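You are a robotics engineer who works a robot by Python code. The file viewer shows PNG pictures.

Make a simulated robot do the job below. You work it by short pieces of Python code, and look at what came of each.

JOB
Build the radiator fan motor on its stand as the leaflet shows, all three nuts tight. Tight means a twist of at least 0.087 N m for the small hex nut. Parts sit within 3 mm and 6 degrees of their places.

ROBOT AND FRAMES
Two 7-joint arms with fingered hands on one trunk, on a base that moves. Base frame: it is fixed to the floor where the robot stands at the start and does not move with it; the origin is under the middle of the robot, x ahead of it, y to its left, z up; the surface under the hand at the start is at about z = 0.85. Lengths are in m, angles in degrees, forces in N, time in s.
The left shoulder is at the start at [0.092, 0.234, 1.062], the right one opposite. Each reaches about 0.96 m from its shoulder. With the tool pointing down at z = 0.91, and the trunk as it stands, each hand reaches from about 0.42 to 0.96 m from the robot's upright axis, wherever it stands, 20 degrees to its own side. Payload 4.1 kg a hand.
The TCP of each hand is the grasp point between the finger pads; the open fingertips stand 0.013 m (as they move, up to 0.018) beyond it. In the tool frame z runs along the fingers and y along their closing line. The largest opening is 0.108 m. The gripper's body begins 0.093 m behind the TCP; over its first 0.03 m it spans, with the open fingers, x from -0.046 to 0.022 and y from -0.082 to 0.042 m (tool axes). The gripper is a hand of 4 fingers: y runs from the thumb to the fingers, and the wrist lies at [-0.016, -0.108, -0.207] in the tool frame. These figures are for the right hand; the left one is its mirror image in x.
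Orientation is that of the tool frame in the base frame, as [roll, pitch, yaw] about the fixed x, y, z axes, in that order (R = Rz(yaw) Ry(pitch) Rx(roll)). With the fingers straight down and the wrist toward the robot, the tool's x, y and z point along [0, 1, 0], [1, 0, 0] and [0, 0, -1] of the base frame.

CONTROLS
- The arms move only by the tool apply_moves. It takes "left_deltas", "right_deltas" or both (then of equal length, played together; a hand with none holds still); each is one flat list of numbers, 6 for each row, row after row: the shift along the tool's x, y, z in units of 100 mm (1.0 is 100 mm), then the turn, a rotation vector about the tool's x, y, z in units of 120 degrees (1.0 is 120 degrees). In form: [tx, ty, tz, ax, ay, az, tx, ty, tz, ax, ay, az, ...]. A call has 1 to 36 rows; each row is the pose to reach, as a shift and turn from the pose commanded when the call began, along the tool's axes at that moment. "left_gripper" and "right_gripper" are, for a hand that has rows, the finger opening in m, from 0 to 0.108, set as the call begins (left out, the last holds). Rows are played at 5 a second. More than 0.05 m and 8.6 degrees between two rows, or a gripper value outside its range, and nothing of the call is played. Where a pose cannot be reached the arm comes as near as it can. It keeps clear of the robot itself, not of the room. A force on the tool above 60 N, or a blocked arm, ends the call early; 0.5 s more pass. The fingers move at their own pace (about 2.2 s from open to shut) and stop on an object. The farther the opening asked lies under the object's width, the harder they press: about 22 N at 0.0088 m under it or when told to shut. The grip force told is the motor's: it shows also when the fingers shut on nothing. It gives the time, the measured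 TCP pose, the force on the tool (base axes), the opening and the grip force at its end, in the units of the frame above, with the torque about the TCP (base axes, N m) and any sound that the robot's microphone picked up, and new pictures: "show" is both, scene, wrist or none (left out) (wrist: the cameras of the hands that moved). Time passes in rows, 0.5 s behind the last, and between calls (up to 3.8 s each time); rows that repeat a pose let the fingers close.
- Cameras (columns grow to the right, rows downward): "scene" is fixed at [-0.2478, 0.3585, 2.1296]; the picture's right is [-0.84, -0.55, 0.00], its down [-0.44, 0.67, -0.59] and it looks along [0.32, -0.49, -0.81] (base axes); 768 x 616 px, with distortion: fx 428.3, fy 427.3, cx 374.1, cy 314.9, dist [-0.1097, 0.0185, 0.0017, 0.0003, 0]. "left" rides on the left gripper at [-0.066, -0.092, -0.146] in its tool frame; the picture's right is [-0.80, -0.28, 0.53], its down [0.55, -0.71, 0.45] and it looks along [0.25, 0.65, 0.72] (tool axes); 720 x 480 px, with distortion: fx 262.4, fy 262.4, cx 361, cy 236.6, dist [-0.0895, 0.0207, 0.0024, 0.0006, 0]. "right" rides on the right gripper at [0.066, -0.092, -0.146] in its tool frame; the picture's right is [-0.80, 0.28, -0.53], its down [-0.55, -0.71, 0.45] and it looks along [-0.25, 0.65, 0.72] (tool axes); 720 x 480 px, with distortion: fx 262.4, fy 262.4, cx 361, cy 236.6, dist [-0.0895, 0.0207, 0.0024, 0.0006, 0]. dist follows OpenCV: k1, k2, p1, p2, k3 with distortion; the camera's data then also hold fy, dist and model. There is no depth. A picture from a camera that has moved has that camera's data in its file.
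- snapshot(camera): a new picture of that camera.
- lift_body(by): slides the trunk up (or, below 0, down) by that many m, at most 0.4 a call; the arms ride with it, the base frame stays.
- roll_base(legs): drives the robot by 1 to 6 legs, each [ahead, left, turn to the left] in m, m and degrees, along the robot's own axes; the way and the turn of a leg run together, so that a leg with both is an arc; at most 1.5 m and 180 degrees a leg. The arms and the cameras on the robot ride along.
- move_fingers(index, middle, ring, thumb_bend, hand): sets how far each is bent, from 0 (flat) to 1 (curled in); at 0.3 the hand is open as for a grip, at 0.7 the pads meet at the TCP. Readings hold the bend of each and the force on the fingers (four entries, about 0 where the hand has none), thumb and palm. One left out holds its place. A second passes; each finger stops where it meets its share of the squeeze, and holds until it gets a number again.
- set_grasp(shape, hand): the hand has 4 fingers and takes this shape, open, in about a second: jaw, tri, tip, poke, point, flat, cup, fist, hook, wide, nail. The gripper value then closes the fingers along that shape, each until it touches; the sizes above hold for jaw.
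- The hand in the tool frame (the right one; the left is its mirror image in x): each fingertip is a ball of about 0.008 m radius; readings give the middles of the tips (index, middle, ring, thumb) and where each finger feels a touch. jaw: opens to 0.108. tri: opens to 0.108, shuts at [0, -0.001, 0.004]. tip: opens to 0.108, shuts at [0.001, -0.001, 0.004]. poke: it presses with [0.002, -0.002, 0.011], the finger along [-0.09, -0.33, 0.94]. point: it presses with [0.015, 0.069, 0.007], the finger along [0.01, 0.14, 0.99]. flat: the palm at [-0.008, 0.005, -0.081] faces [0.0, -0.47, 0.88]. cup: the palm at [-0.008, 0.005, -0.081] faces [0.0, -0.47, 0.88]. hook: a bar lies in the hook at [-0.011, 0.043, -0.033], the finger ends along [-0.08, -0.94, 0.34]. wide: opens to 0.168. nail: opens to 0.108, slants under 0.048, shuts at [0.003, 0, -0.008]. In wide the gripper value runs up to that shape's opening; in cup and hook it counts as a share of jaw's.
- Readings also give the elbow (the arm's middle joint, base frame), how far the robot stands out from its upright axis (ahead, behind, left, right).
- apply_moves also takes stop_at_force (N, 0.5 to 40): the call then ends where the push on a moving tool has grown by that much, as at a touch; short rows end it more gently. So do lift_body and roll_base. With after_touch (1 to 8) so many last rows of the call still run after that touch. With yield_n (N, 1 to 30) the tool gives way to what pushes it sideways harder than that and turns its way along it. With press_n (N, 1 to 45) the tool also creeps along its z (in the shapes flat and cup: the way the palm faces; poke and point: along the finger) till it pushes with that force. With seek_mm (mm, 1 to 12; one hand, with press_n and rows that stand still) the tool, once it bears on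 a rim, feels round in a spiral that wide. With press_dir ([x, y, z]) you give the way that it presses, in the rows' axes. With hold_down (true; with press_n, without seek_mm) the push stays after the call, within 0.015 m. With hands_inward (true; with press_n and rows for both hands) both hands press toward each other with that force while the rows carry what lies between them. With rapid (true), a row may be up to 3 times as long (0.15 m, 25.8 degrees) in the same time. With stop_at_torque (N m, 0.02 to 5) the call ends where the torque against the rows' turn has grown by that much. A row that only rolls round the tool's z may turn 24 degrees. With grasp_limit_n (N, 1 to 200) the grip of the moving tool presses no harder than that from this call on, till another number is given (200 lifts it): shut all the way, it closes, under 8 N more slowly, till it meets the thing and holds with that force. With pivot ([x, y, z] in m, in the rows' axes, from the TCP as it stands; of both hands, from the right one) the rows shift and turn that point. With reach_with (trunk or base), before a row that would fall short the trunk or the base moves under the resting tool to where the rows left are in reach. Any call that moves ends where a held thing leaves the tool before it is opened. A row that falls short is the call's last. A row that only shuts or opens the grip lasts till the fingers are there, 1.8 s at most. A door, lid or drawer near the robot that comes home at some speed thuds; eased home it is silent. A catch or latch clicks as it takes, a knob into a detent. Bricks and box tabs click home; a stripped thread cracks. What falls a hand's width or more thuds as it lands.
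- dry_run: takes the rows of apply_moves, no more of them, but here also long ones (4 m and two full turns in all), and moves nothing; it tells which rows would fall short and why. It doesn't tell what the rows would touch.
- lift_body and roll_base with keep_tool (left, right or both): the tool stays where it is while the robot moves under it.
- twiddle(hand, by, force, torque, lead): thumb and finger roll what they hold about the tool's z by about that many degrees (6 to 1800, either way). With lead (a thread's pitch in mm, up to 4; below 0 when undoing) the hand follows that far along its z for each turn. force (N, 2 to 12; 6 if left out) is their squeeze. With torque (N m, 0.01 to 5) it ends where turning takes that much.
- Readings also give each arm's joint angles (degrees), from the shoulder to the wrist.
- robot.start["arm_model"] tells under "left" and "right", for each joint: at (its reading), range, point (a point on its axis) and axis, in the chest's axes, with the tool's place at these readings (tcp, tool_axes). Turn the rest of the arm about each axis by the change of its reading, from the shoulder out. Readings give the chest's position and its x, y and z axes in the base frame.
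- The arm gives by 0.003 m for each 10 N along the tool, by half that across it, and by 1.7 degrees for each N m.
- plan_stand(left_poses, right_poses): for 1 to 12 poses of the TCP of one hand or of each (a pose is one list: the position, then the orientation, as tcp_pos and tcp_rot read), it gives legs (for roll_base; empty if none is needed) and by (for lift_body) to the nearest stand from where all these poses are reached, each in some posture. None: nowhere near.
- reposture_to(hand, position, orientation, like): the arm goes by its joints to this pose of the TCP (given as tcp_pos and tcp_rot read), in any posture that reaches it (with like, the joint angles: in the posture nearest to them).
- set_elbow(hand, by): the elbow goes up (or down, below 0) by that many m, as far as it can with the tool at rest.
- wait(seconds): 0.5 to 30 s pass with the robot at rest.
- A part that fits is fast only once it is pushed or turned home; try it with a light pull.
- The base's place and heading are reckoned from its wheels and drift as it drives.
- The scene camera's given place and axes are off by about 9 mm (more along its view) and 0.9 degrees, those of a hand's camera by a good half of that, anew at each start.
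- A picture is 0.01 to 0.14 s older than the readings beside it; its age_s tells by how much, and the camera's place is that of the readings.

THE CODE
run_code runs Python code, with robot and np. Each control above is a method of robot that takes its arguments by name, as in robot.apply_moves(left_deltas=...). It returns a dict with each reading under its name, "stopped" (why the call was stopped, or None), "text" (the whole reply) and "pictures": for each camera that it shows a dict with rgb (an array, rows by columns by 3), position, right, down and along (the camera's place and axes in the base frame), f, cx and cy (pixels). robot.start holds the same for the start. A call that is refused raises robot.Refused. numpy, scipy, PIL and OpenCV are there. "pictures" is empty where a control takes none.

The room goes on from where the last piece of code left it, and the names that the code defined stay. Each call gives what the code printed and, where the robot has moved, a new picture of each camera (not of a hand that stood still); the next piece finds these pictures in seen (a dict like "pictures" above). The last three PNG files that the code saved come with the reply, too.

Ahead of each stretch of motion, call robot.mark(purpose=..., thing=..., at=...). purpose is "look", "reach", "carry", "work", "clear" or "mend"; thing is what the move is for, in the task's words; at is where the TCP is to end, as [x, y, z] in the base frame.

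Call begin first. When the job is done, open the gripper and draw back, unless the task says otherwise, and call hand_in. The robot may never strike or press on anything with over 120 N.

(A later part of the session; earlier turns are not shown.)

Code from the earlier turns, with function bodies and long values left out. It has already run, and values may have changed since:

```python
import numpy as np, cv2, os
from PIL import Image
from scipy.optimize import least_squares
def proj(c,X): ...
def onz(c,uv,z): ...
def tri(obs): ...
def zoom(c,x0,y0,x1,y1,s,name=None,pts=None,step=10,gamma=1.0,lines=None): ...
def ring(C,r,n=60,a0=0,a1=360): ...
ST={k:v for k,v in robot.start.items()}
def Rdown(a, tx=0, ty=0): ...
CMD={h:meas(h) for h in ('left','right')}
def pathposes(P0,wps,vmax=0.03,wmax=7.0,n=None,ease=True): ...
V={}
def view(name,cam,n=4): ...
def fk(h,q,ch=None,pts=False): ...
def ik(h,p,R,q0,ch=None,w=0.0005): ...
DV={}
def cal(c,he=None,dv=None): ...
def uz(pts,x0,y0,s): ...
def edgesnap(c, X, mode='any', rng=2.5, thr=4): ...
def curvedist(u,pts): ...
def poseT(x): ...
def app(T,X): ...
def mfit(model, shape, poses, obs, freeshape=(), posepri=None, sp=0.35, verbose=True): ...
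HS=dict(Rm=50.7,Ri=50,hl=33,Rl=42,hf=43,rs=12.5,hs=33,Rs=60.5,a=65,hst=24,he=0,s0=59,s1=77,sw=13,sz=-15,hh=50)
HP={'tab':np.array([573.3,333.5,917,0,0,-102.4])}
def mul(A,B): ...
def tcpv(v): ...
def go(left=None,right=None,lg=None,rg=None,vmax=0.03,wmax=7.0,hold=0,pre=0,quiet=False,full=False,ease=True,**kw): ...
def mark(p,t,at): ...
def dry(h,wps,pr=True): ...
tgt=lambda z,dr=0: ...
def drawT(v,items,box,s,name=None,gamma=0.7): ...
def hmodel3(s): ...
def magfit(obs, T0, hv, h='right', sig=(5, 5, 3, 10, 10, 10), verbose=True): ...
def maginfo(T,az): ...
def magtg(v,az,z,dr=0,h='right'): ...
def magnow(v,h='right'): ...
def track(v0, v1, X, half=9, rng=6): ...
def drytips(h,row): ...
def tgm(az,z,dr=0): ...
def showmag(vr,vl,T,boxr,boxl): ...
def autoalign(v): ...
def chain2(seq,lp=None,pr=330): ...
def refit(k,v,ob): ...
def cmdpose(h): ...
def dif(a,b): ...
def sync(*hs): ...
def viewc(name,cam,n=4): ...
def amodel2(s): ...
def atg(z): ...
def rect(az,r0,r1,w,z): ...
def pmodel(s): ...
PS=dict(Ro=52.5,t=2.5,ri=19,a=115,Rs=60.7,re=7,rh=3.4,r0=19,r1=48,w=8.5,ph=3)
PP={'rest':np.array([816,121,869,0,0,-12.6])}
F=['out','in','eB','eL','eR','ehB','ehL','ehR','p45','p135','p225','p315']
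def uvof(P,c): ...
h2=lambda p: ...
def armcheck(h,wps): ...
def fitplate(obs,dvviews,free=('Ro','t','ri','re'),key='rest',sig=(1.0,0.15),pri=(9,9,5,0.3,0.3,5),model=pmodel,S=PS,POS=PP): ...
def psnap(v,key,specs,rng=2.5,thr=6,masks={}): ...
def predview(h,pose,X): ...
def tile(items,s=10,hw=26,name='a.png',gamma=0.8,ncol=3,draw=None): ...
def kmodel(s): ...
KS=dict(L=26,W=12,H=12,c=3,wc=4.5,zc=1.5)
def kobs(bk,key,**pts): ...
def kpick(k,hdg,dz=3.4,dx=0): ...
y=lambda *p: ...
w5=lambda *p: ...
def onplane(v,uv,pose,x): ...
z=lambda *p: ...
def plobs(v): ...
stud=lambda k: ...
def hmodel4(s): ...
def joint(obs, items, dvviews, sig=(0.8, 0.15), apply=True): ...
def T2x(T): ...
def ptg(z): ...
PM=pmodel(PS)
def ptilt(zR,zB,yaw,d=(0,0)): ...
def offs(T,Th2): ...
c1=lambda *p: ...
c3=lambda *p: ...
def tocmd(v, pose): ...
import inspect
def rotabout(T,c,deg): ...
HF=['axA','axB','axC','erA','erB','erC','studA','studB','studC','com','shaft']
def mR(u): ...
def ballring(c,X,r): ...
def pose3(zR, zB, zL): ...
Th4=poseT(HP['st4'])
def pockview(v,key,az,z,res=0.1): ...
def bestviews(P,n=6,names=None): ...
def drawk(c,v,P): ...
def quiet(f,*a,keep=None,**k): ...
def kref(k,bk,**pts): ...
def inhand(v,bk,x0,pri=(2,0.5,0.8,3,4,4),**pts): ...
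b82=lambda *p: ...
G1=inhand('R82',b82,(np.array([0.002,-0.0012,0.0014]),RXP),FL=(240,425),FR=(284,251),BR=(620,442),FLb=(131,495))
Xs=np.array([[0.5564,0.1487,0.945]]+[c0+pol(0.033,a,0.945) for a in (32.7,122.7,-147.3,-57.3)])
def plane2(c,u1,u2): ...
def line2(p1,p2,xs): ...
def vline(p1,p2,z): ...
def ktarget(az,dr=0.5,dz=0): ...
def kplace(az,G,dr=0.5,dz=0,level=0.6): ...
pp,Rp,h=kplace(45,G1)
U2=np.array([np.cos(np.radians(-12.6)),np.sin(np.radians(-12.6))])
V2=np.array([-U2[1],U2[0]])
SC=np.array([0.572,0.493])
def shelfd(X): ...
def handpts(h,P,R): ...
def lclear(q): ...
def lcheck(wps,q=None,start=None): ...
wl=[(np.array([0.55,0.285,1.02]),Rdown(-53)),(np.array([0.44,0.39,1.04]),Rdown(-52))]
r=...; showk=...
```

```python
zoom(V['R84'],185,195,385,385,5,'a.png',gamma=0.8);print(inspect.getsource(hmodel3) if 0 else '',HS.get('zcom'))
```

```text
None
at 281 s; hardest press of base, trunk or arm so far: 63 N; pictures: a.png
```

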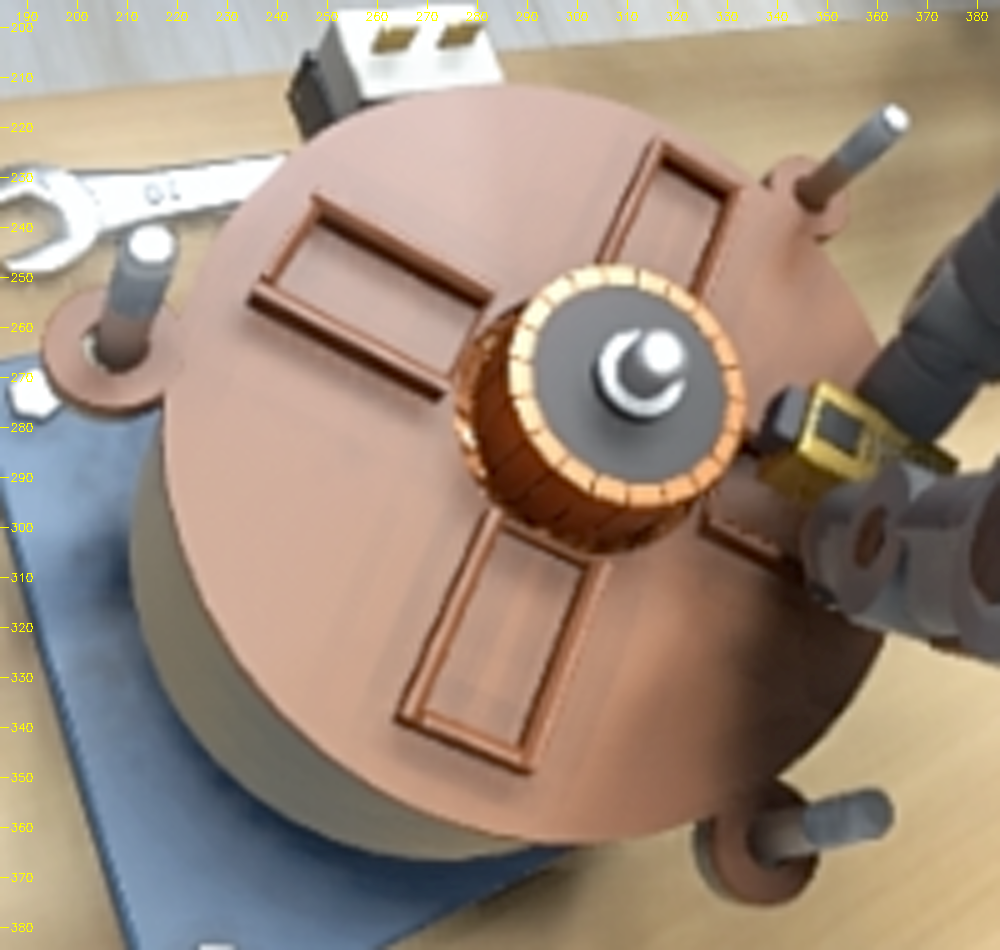

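```python
AS=dict(zc=14.0,rc=16.9,zs=23.5,rs=4.0,zsh=16.0,rsh=6.2)
def tmodel(s):
    return {'com':ring((0,0,s['zc']),s['rc'],60),'shaft':np.array([0,0,s['zs']]),'stop':ring((0,0,s['zs']),s['rs'],24),'sho':ring((0,0,s['zsh']),s['rsh'],30)}
AP={'a':np.array([556.42,148.69,940.6,0,0,0.])}
Z=lambda *p:uz(np.array(p,float).reshape(-1,2),185,195,5)
HP['f']=HP['st4'].copy();DV['R84']=np.zeros(6)
def handmask(u,cam='right'):
    # True where the right hand (tip pinch) does not hide the picture
    poly=np.array([(352,268),(400,200),(440,150),(720,150),(720,480),(600,480),(440,350),(400,345),(342,322),(332,290),(334,268)],np.int32)
    return np.array([cv2.pointPolygonTest(poly,(float(a),float(b)),True)<-2 for a,b in u],bool)
def rimobs(v,rng=2.5,extra=None):
    T=poseT(PP['in']);X=ring((0,0,0),PS['Ro'],120);az=np.degrees(np.arctan2(X[:,1],X[:,0]));c=cal(v)
    Xw=app(T,X/1000);n=(T[1]@(X/PS['Ro']).T).T;d=c['position']-Xw;far=(n*d).sum(1)/np.linalg.norm(d,axis=1)<0.08
    ok=far&np.all([np.abs((az-a+180)%360-180)>11 for a in (0,115,-115)],0)
    o=[]
    for f,XX,m in (('out',Xw,ok),('outb',app(T,PM['outb']/1000),~far&np.all([np.abs((az-a+180)%360-180)>11 for a in (0,115,-115)],0))):
        u0=proj(c,XX);u=edgesnap(c,XX,'any',rng,8)
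        if len(u)==0: continue
        k=np.linalg.norm(u[:,None]-u0[None],axis=2).argmin(1);u=u[m[k]]
        if V[v]['cam']=='right': u=u[handmask(u)]
        if extra: u=u[extra(u)]
        if len(u)>2 and f=='out':o.append((v,'in',f,u))
    return o
for it in range(3):
    o=rimobs('R84',2.5 if it==0 else 1.5)
    o+=psnap('R84','in',[('eR','any'),('eB','any')],1.5,8,masks={'eR':lambda u:(u[:,1]<262)&(u[:,0]<205),'eB':lambda u:(u[:,1]>369)&(u[:,0]>336)})
    o+=[('R84','f','studA',Z(150,243)[0]),('R84','f','studB',Z(896,119)[0]),('R84','f','studC',Z(876,811)[0]),('R84','f','axA',Z(124,345)),('R84','f','axB',Z(815,193)),('R84','f','axC',Z(770,841))]
    out=joint(o,{'in':(pmodel,PS,PP,(0.3,0.3,0.2,0.1,0.1,0.5)),'f':(hmodel4,HS,HP,(0.2,0.2,0.1,0.05,0.05,0.4))},['R84'],sig=(1.5,0.2)) if it==2 else quiet(joint,o,{'in':(pmodel,PS,PP,(0.3,0.3,0.2,0.1,0.1,0.5)),'f':(hmodel4,HS,HP,(0.2,0.2,0.1,0.05,0.05,0.4))},['R84'],sig=(1.5,0.2))
    PP['in']=out['in'];HP['f']=out['f']
Th4=poseT(HP['f'])
for it in range(3):
    u=edgesnap(cal('R84'),app(poseT(AP['a']),tmodel(AS)['com']/1000),'any',2.5 if it==0 else 1.2,10)
    ob=[('R84','a','com',u[(u[:,0]<295)|(u[:,1]>288)]),('R84','a','shaft',Z(661,350)[0]),('R84','a','stop',Z(637,347,661,327,686,350)),('R84','a','sho',Z(599,375,640,417,610,404,676,402))]
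    mfit(tmodel,AS,AP,ob,freeshape=('zc','rc','zs','rs','zsh','rsh'),posepri={'a':(np.r_[HP['f'][:2],940.6,0,0,0],(0.3,0.3,0.01,0.1,0.1,0.1))},verbose=it==2)
drawT('R84',[(pmodel,PS,poseT(PP['in']),F),(hmodel4,HS,Th4,HF[:9]),(tmodel,AS,poseT(AP['a']),['com','stop','sho'])],(185,195,385,385),5,'a.png');
```

```text
in [556.35 148.48 940.62  -0.     0.   -12.3 ] +- [0.21 0.22 0.18 0.1  0.1  0.26]
f [556.46 148.77 937.    -0.01  -0.02 167.74] +- [0.17 0.18 0.1  0.05 0.05 0.2 ]
R84 [-0.88  0.89 -2.57 -0.    0.09 -0.  ]
in [556.41 148.39 940.69  -0.01   0.   -12.28] +- [0.19 0.21 0.17 0.1  0.1  0.23]
f [556.44 148.8  936.98  -0.01  -0.03 167.73] +- [0.17 0.17 0.1  0.05 0.05 0.2 ]
R84 [-0.93  0.99 -2.84 -0.01  0.18 -0.01]
   R84 in out n 40 mean 0.02 rms 0.37
   R84 in eR n 5 mean 0.05 rms 0.14
   R84 in eB n 7 mean 0.01 rms 0.09
   R84 f studA [0.1 0.1]
   R84 f studB [0.2 0.2]
   R84 f studC [0.4 0.2]
   R84 f axA [-1.1]
   R84 f axB [0.2]
   R84 f axC [-0.6]
in [556.41 148.36 940.76  -0.02   0.01 -12.27] +- [0.19 0.21 0.17 0.1  0.1  0.23]
f [556.44 148.82 936.96  -0.01  -0.03 167.71] +- [0.17 0.17 0.1  0.05 0.05 0.2 ]
R84 [-0.91  0.98 -2.84 -0.04  0.22 -0.  ]
{'zc': '13.35+-0.59', 'rc': '16.86+-0.13', 'zs': '22.90+-0.51', 'rs': '3.59+-0.16', 'zsh': '15.81+-0.64', 'rsh': '6.10+-0.20'}
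a [556.36 148.81 940.6    0.    -0.01   0.  ] +- [0.1  0.3  0.01 0.1  0.1  0.1 ]
{'zc': '13.36+-0.62', 'rc': '16.85+-0.15', 'zs': '22.90+-0.51', 'rs': '3.59+-0.16', 'zsh': '15.81+-0.64', 'rsh': '6.10+-0.20'}
a [556.35 148.81 940.6    0.    -0.01  -0.  ] +- [0.11 0.3  0.01 0.1  0.1  0.1 ]
   R84 com 32 mean -0.00 rms 0.12
   R84 shaft 2 [0.4 0.6]
   R84 stop 3 mean -0.00 rms 0.11
   R84 sho 4 mean 0.00 rms 0.29
{'zc': '13.35+-0.59', 'rc': '16.85+-0.14', 'zs': '22.89+-0.51', 'rs': '3.59+-0.16', 'zsh': '15.81+-0.64', 'rsh': '6.10+-0.20'}
a [556.36 148.81 940.6    0.    -0.01   0.  ] +- [0.1  0.3  0.01 0.1  0.1  0.1 ]
at 281 s; hardest press of base, trunk or arm so far: 63 N; pictures: a.png
```

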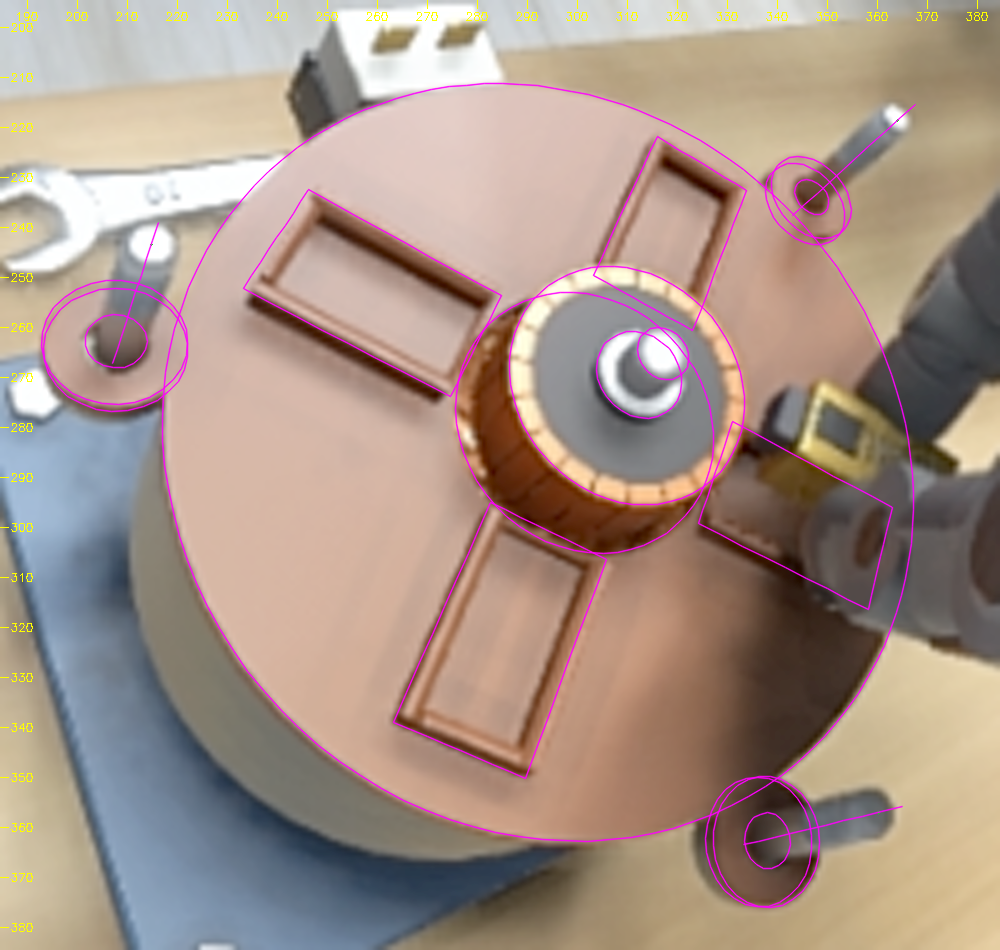

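```python
ims=[np.hstack([cv2.resize(pockview('R84','in',az,z),None,fx=1.4,fy=1.4) for z in (0,4)]) for az in (315,225)]
Image.fromarray(np.vstack(ims)).save('a.png')
drawT('R84',[(kmodel,KS,mul(tcpv('R84'),G1),['top','bot','carb'])],(325,250,397,322),12,'b.png',gamma=0.8);
```

```text
at 281 s; hardest press of base, trunk or arm so far: 63 N; pictures: a.png, b.png
```

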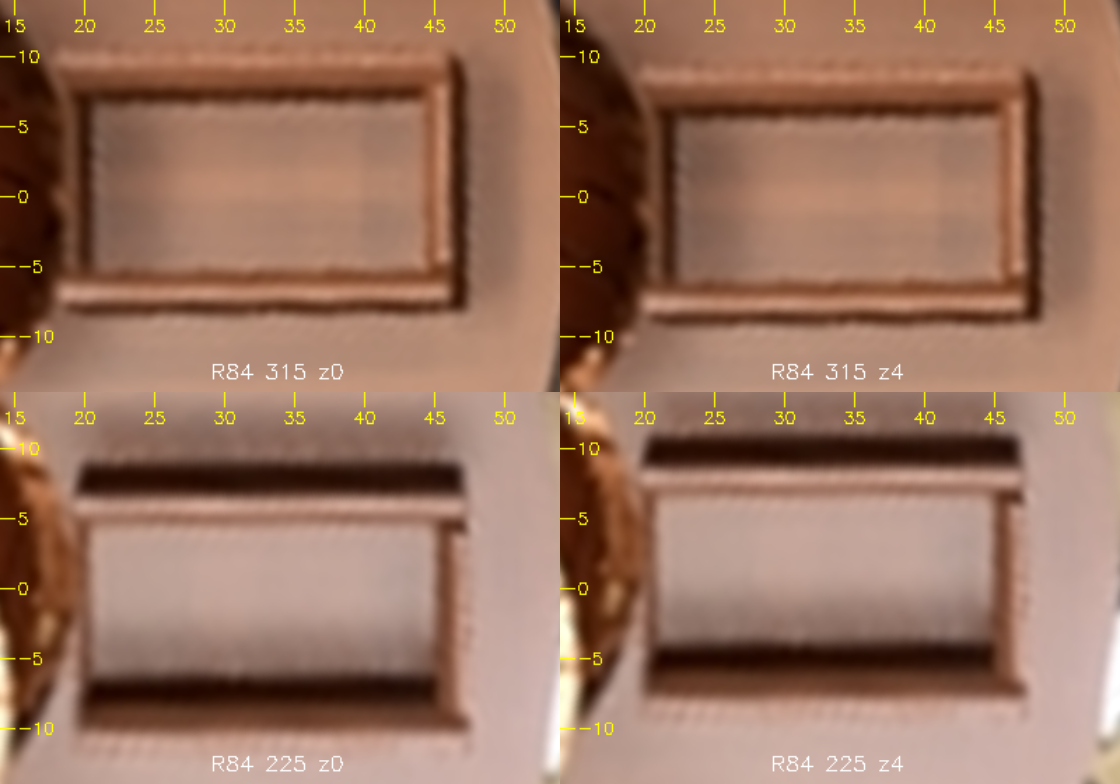

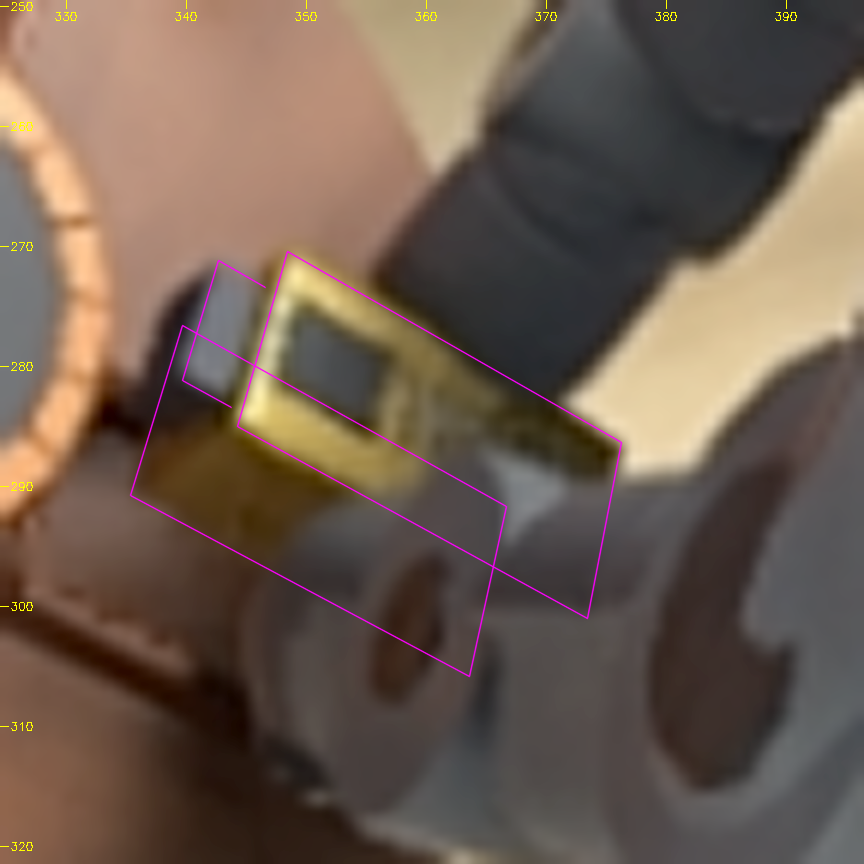

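```python
pp,Rp,h=kplace(45,G1,dr=0.6);pc,Rc_=tocmd('R84',(pp,Rp));print(pc,h)
r=go(right=[(pc+[0,0,0.008],Rc_),(pc+[0,0,0.0],Rc_)],vmax=0.003,stop_at_force=1.5,full=True)
sync('right');print('above final',(CMD['right'][0]-pc)*1000)
c=viewc('R85','right');DV['R85']=DV['R84'].copy();c2=viewc('L85','left')
showk('R85','L85',G1)
```

```text
[0.5883 0.1679 0.9564] 118.30486875902574
t 282.4 stopped: None
  > right joints allow a turn about the tool's z of: [80.0, -50.0]
  > hardest press of base, trunk or arm so far: 63 N
  > stops so far: 1
right [0.5887, 0.1683, 0.9568] [178.6, 0.9, -152.1] F [0.0, 0.7, 1.5] T [-0.09, 0.0, -0.01] open 0.0071 grip 7.2
   tips [[0.0015, 0.0071, 0.0043], [-0.0081, -0.0029, -0.0643], [-0.0268, -0.0038, -0.0709], [0.0012, -0.0095, 0.0014]] ff [4.6, 0.0, 0.0, 0.0, 4.2, 0.1] bend [0.7, 1.0, 1.0, 0.67] 
   q [101.5, 20.4, -106.4, 62.1, -20.1, 56.4, 94.5] elbow [0.4705, -0.2033, 1.2365]
   meas-cmd mm [0.4 0.4 0.4] deg [-0.14  0.1  -0.38] meanF None touch [[0.0006, 0.0051, 0.004], None, None, [0.0008, -0.0071, 0.0018]]
above final [-0.0093  0.1239  0.0502]
at 282 s; hardest press of base, trunk or arm so far: 63 N; pictures: scene, right, a.png, b.png
```

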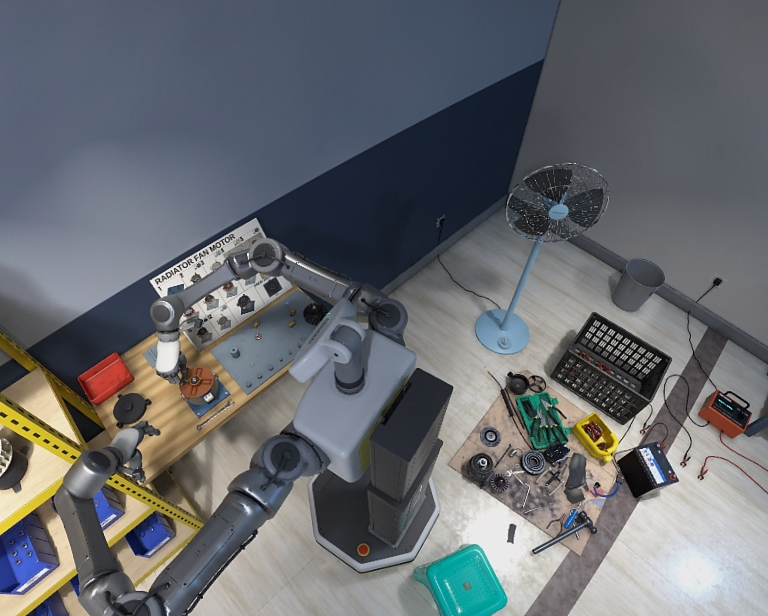

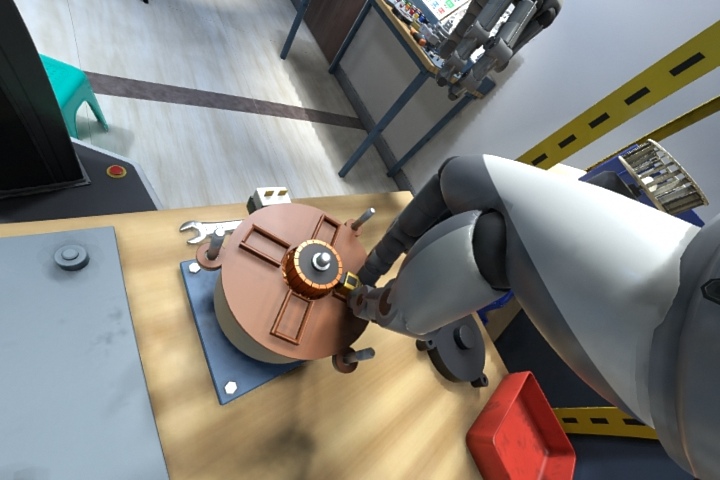

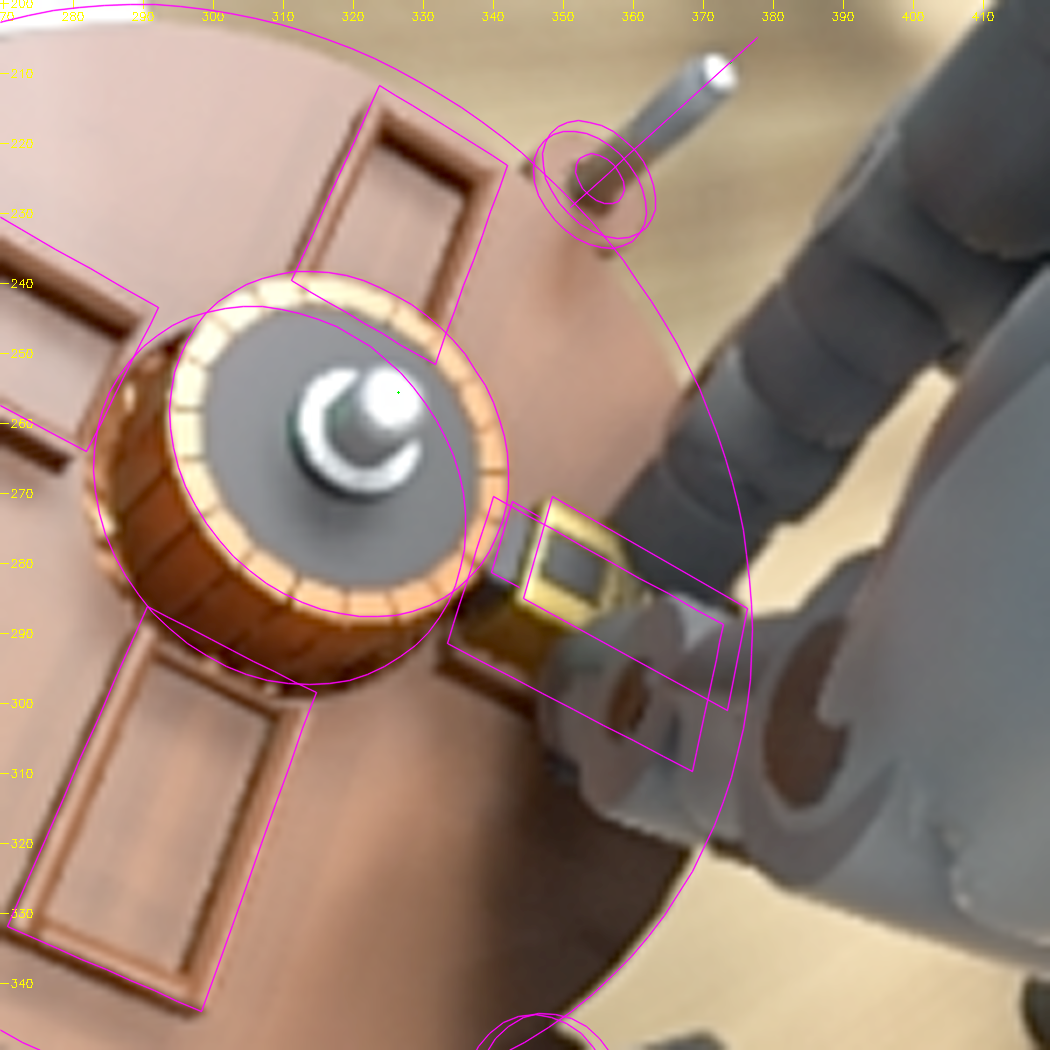

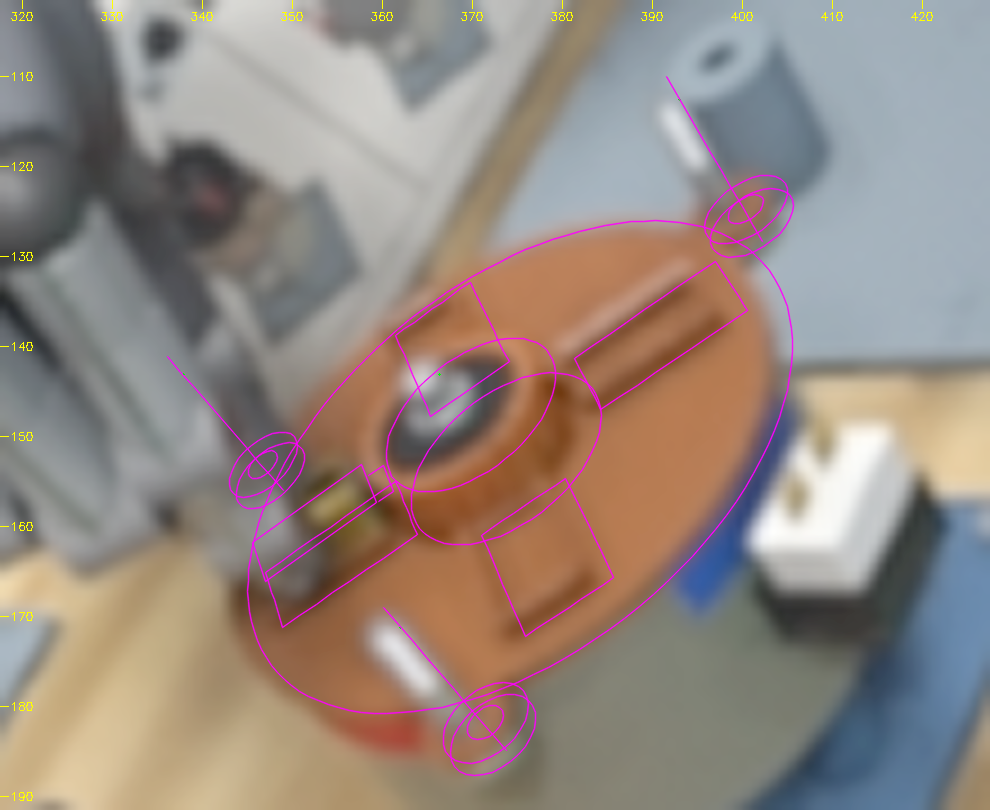

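```python
p,R=CMD['right']
mark('clear','brush 1',p+[0,0,0.03])
r=go(right=[(p+[0,0,0.012],R),(p+[0.001,-0.004,0.032],R)],rg=0.024,pre=2,vmax=0.012)
c=viewc('R86','right');c2=viewc('L86','left')
zoom(c,270,230,390,330,9,'a.png',gamma=0.7);zoom(c2,335,125,410,185,12,'b.png',gamma=0.7);
```

```text
t 285.0 stopped: None
  > right joints allow a turn about the tool's z of: [80.0, -50.0]
  > hardest press of base, trunk or arm so far: 63 N
  > stops so far: 1
right [0.5884, 0.1649, 0.9885] [178.6, 0.9, -152.1] F [-0.2, -0.6, 0.3] T [0.0, -0.02, -0.01] open 0.0224 grip 0.0
   meas-cmd mm [-0.9  0.8  0.1] deg [-0.14  0.09 -0.38] meanF None touch None
at 285 s; hardest press of base, trunk or arm so far: 63 N; pictures: scene, right, a.png, b.png
```

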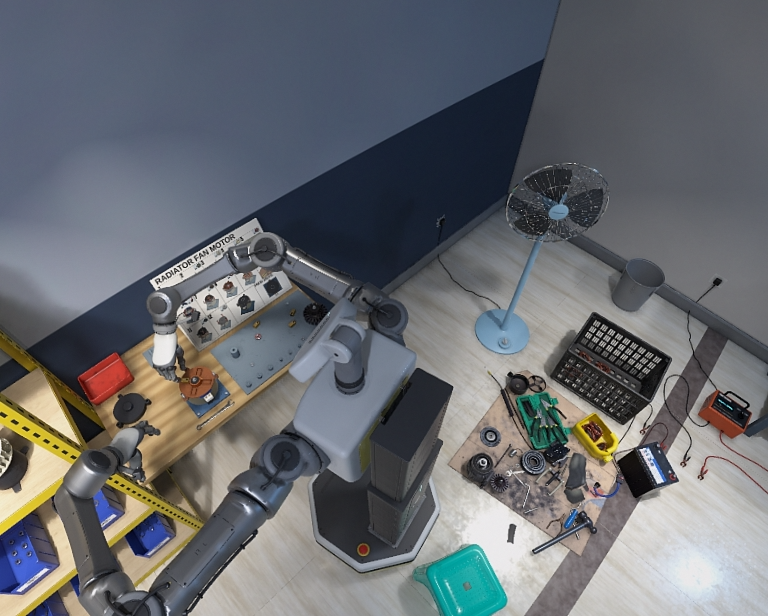

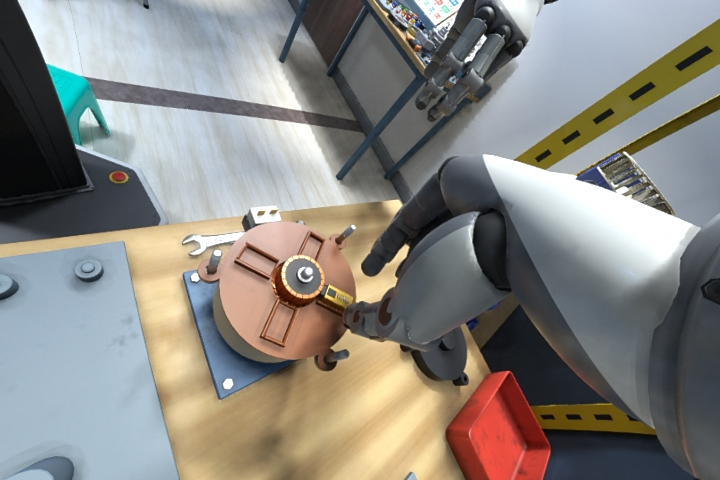

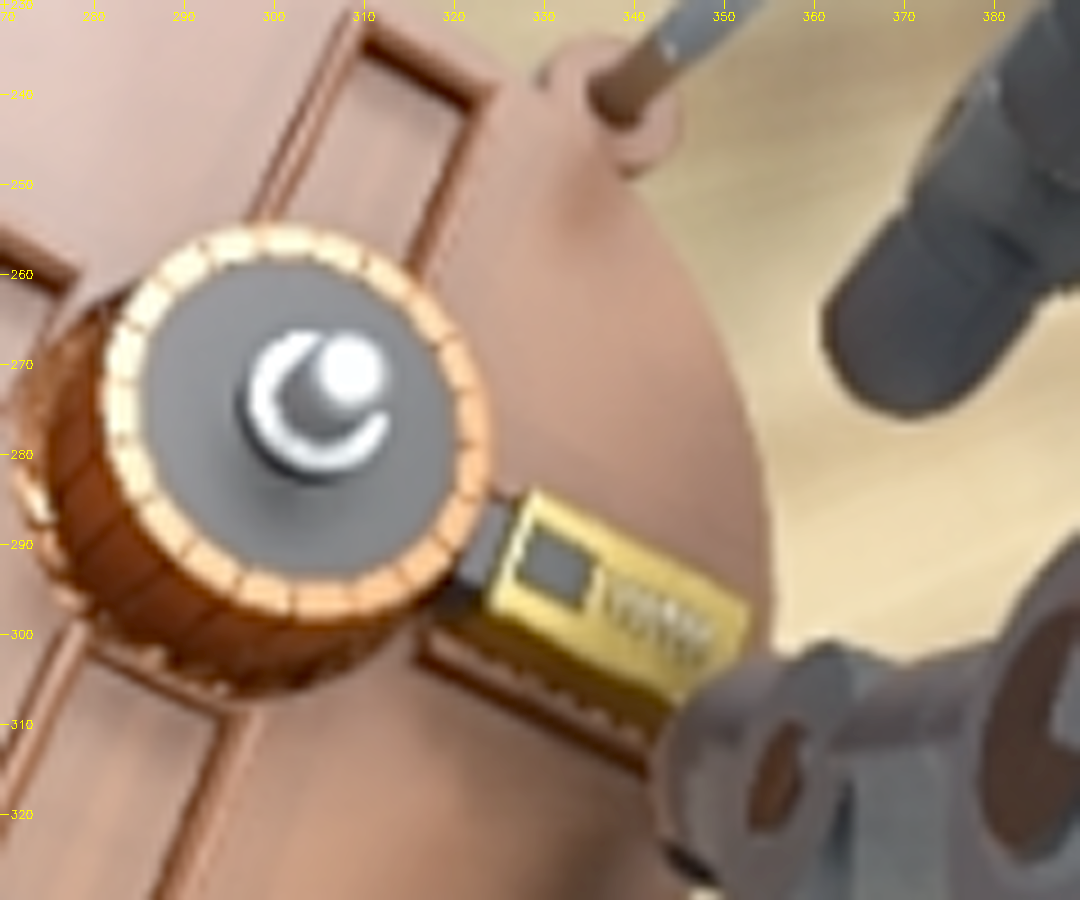

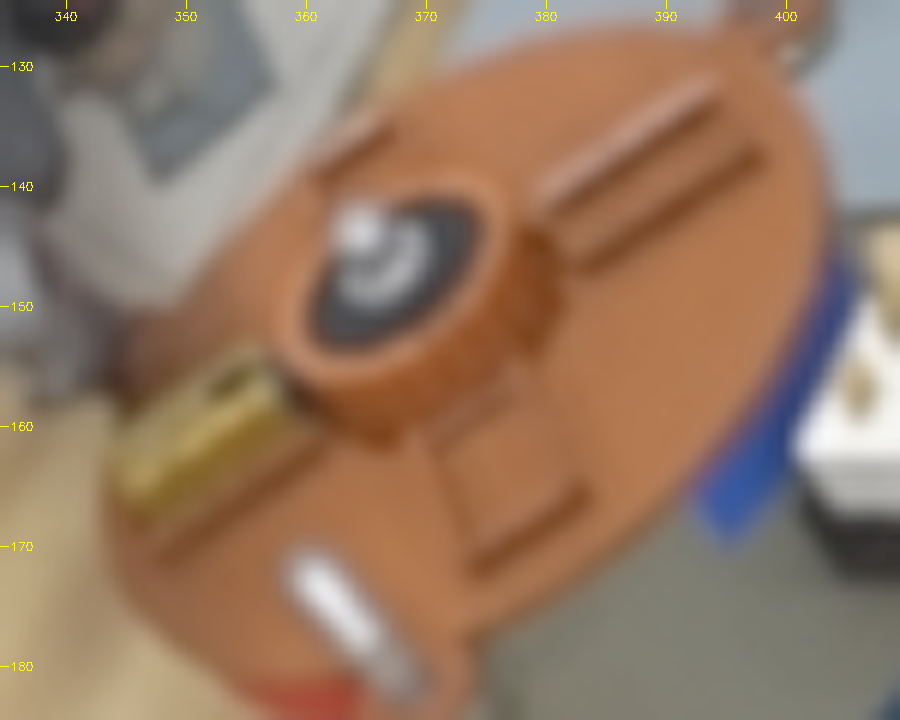

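```python
def palign(v,sig=(2.0,0.15),rng0=3.0,com=True,extra=None,pts=()):
    DV.setdefault(v,np.zeros(6));d0=DV[v].copy()
    for it in range(4):
        rng=rng0 if it<2 else 1.3
        o=[(f,u) for _,_,f,u in rimobs(v,rng,extra)];T=poseT(PP['in']);Xs_=[app(T,PM['out']/1000)]*len(o);us=[u for f,u in o]
        if com:
            X=app(poseT(AP['a']),tmodel(AS)['com']/1000);u=edgesnap(cal(v),X,'any',rng,12)
            if V[v]['cam']=='right' and len(u): u=u[handmask(u)]
            if len(u)>3: Xs_.append(X);us.append(u)
        for X,u in pts: Xs_.append(np.array(X));us.append(np.array(u,float))
        def res(x,det=False):
            c=cal(V[v],None,x);out=[]
            for X,u in zip(Xs_,us):
                e=(curvedist(proj(c,X),u) if X.ndim>1 else proj(c,X)-u)
                if det: print('  n %d rms %.2f med %.2f'%(len(e),np.sqrt((e**2).mean()),np.median(np.abs(e))),end=';')
                e=e/0.3;out.append(min(1,np.sqrt(12/len(e)))*np.sign(e)*np.sqrt(2*np.log1p(e*e/2)))
            return np.r_[np.concatenate(out),(x-d0)/np.array([sig[0]]*3+[sig[1]]*3)]
        DV[v]=least_squares(res,DV[v]).x
    res(DV[v],True);print(v,np.round(DV[v],2))
palign('R86');DV['L86']=np.array([-2.4,0,0.5,0,0,0.]);palign('L86',com=False,extra=lambda u:u[:,0]>362,pts=[(app(poseT(AP['a']),tmodel(AS)['shaft']/1000),(364.3,143.3)),(app(Th4,hmodel4(HS)['studB']/1000),(360.3,171.6))])
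def showseat(rv,lv,azs,box=(270,230,390,330),s=9):
    it=[(pmodel,PS,poseT(PP['in']),['out']),(tmodel,AS,poseT(AP['a']),['com'])]+[(kmodel,KS,ktarget(a,0.1),['top']) for a in azs]
    drawT(rv,it,box,s,'a.png');drawT(lv,it,(335,120,410,185),12,'b.png')
showseat('R86','L86',[45])
```

```text
n 38 rms 0.36 med 0.19;  n 60 rms 0.16 med 0.11;R86 [-1.18  0.47 -0.69  0.03  0.06 -0.01]
  n 26 rms 0.33 med 0.19;  n 2 rms 0.15 med 0.14;  n 2 rms 0.15 med 0.13;L86 [-3.41  0.18  0.49  0.08  0.01 -0.05]
at 285 s; hardest press of base, trunk or arm so far: 63 N; pictures: a.png, b.png
```

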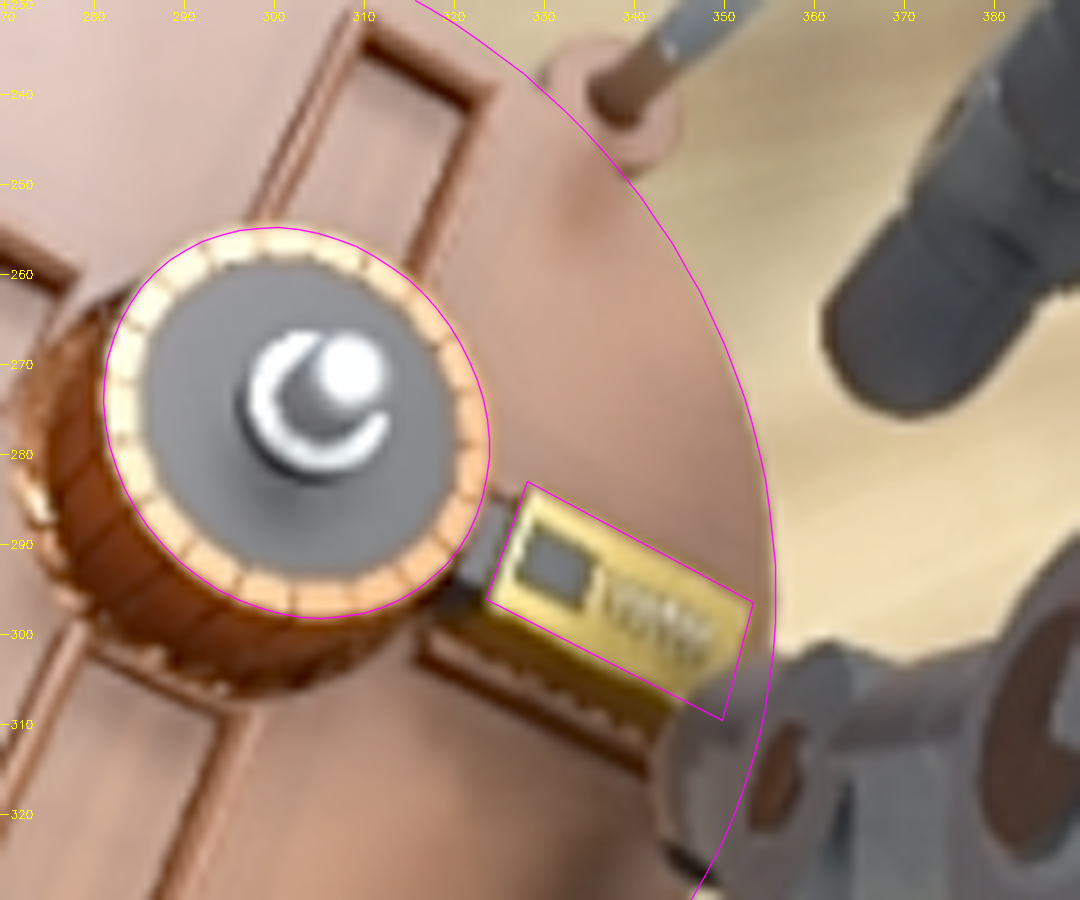

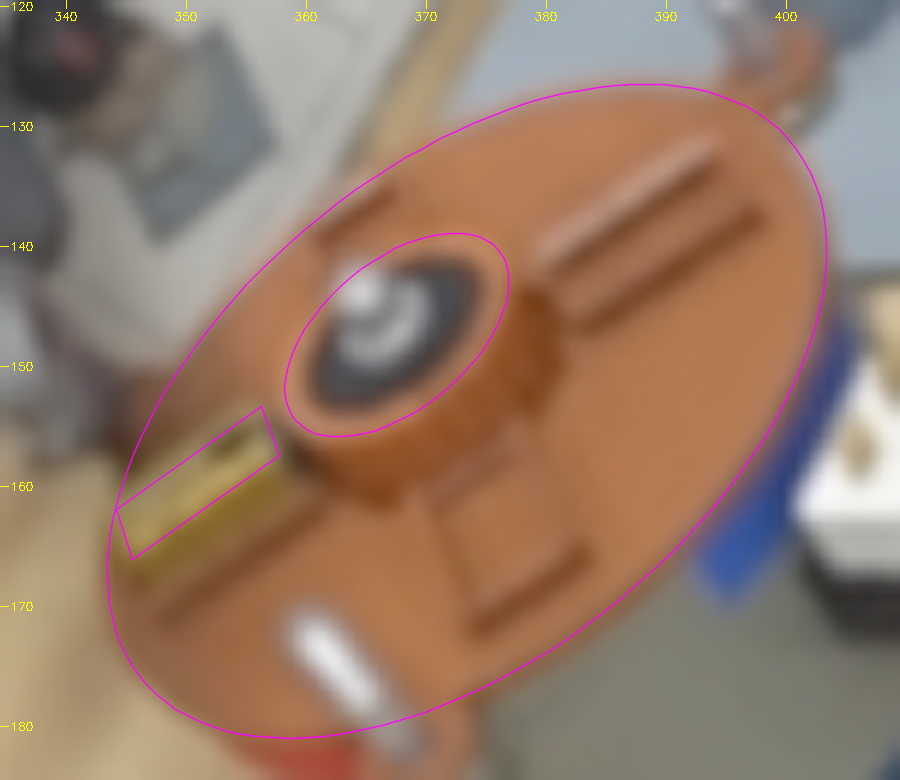

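```python
print(bestviews((0.43,-0.30,0.9),10))
s=view('S86','scene');zoom(s,140,205,345,365,5,'a.png',step=20)
zoom(V['L84'],220,0,540,150,3.5,'b.png',step=20)
```

```text
[(np.float64(0.147), 'R45', [190, 208], False), (np.float64(0.169), 'R44', [188, 232], False), (np.float64(0.219), 'R40', [494, 439], False), (np.float64(0.239), 'R39', [471, 432], False), (np.float64(0.255), 'R28', [482, 462], False), (np.float64(0.263), 'R30', [470, 462], False), (np.float64(0.318), 'R13', [620, 441], False), (np.float64(0.321), 'R12', [613, 445], False), (np.float64(0.379), 'R22', [536, 93], False), (np.float64(0.381), 'L11', [283, 48], False)]
at 285 s; hardest press of base, trunk or arm so far: 63 N; pictures: a.png, b.png
```

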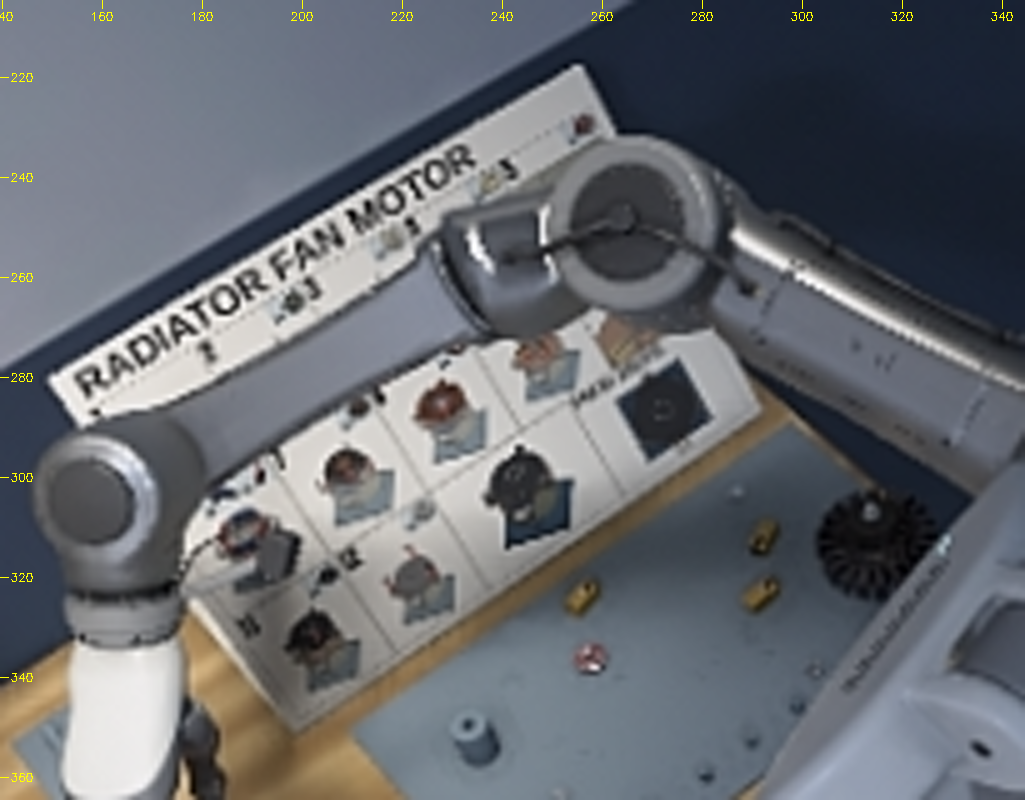

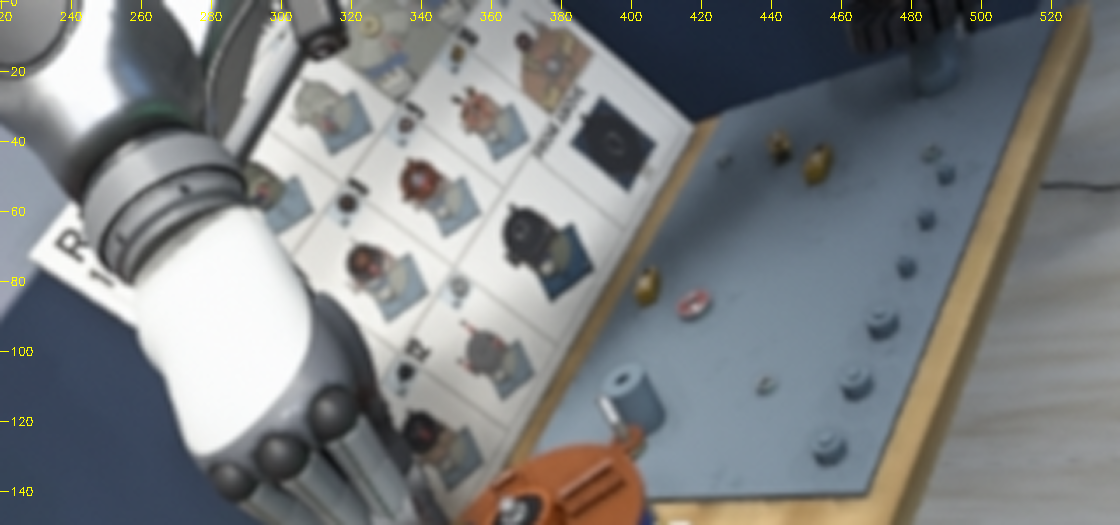

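```python
cs=cal('S86');cl=cal('L86')
TL=tri([(cs,(149.3,280.3)),(cl,(228,73))]);print('TL',TL,TL[0][:2]@U2)
BR=onz(cs,np.array([291.8,286.6]),0.855);print('BR',BR,BR[:2]@U2,tri([(cs,(291.8,286.6)),(cl,(418,35.5))]))
BL=onz(cs,np.array([199.3,350.8]),0.855);print('BL',BL,BL[:2]@U2)
Image.fromarray(np.hstack([V['R44']['rgb'],V['R45']['rgb']])).save('a.png')
print(V['R44']['tcp'][0],V['R45']['tcp'][0])
print('post base',onz(cl,np.array([486,23.]),0.856), 'shaft',[onz(cs,np.array([314.,306.5]),z) for z in (0.96,0.98)])
```

```text
TL (array([0.8419, 0.0106, 1.1157]), [array([0., 0.]), array([-0.,  0.])]) 0.8193397541020553
BR [ 0.6052 -0.3645  0.855 ] 0.6701868679969121 (array([ 0.6027, -0.3631,  0.8572]), [array([0.2, 0.1]), array([-0.3, -0. ])])
BL [0.6964 0.0417 0.855 ] 0.6704951551699523
[ 0.5422 -0.3038  0.91  ] [ 0.5422 -0.3038  0.8843]
post base [ 0.4222 -0.283   0.856 ] shaft [array([ 0.4137, -0.2773,  0.96  ]), array([ 0.4024, -0.2665,  0.98  ])]
at 285 s; hardest press of base, trunk or arm so far: 63 N; pictures: a.png
```

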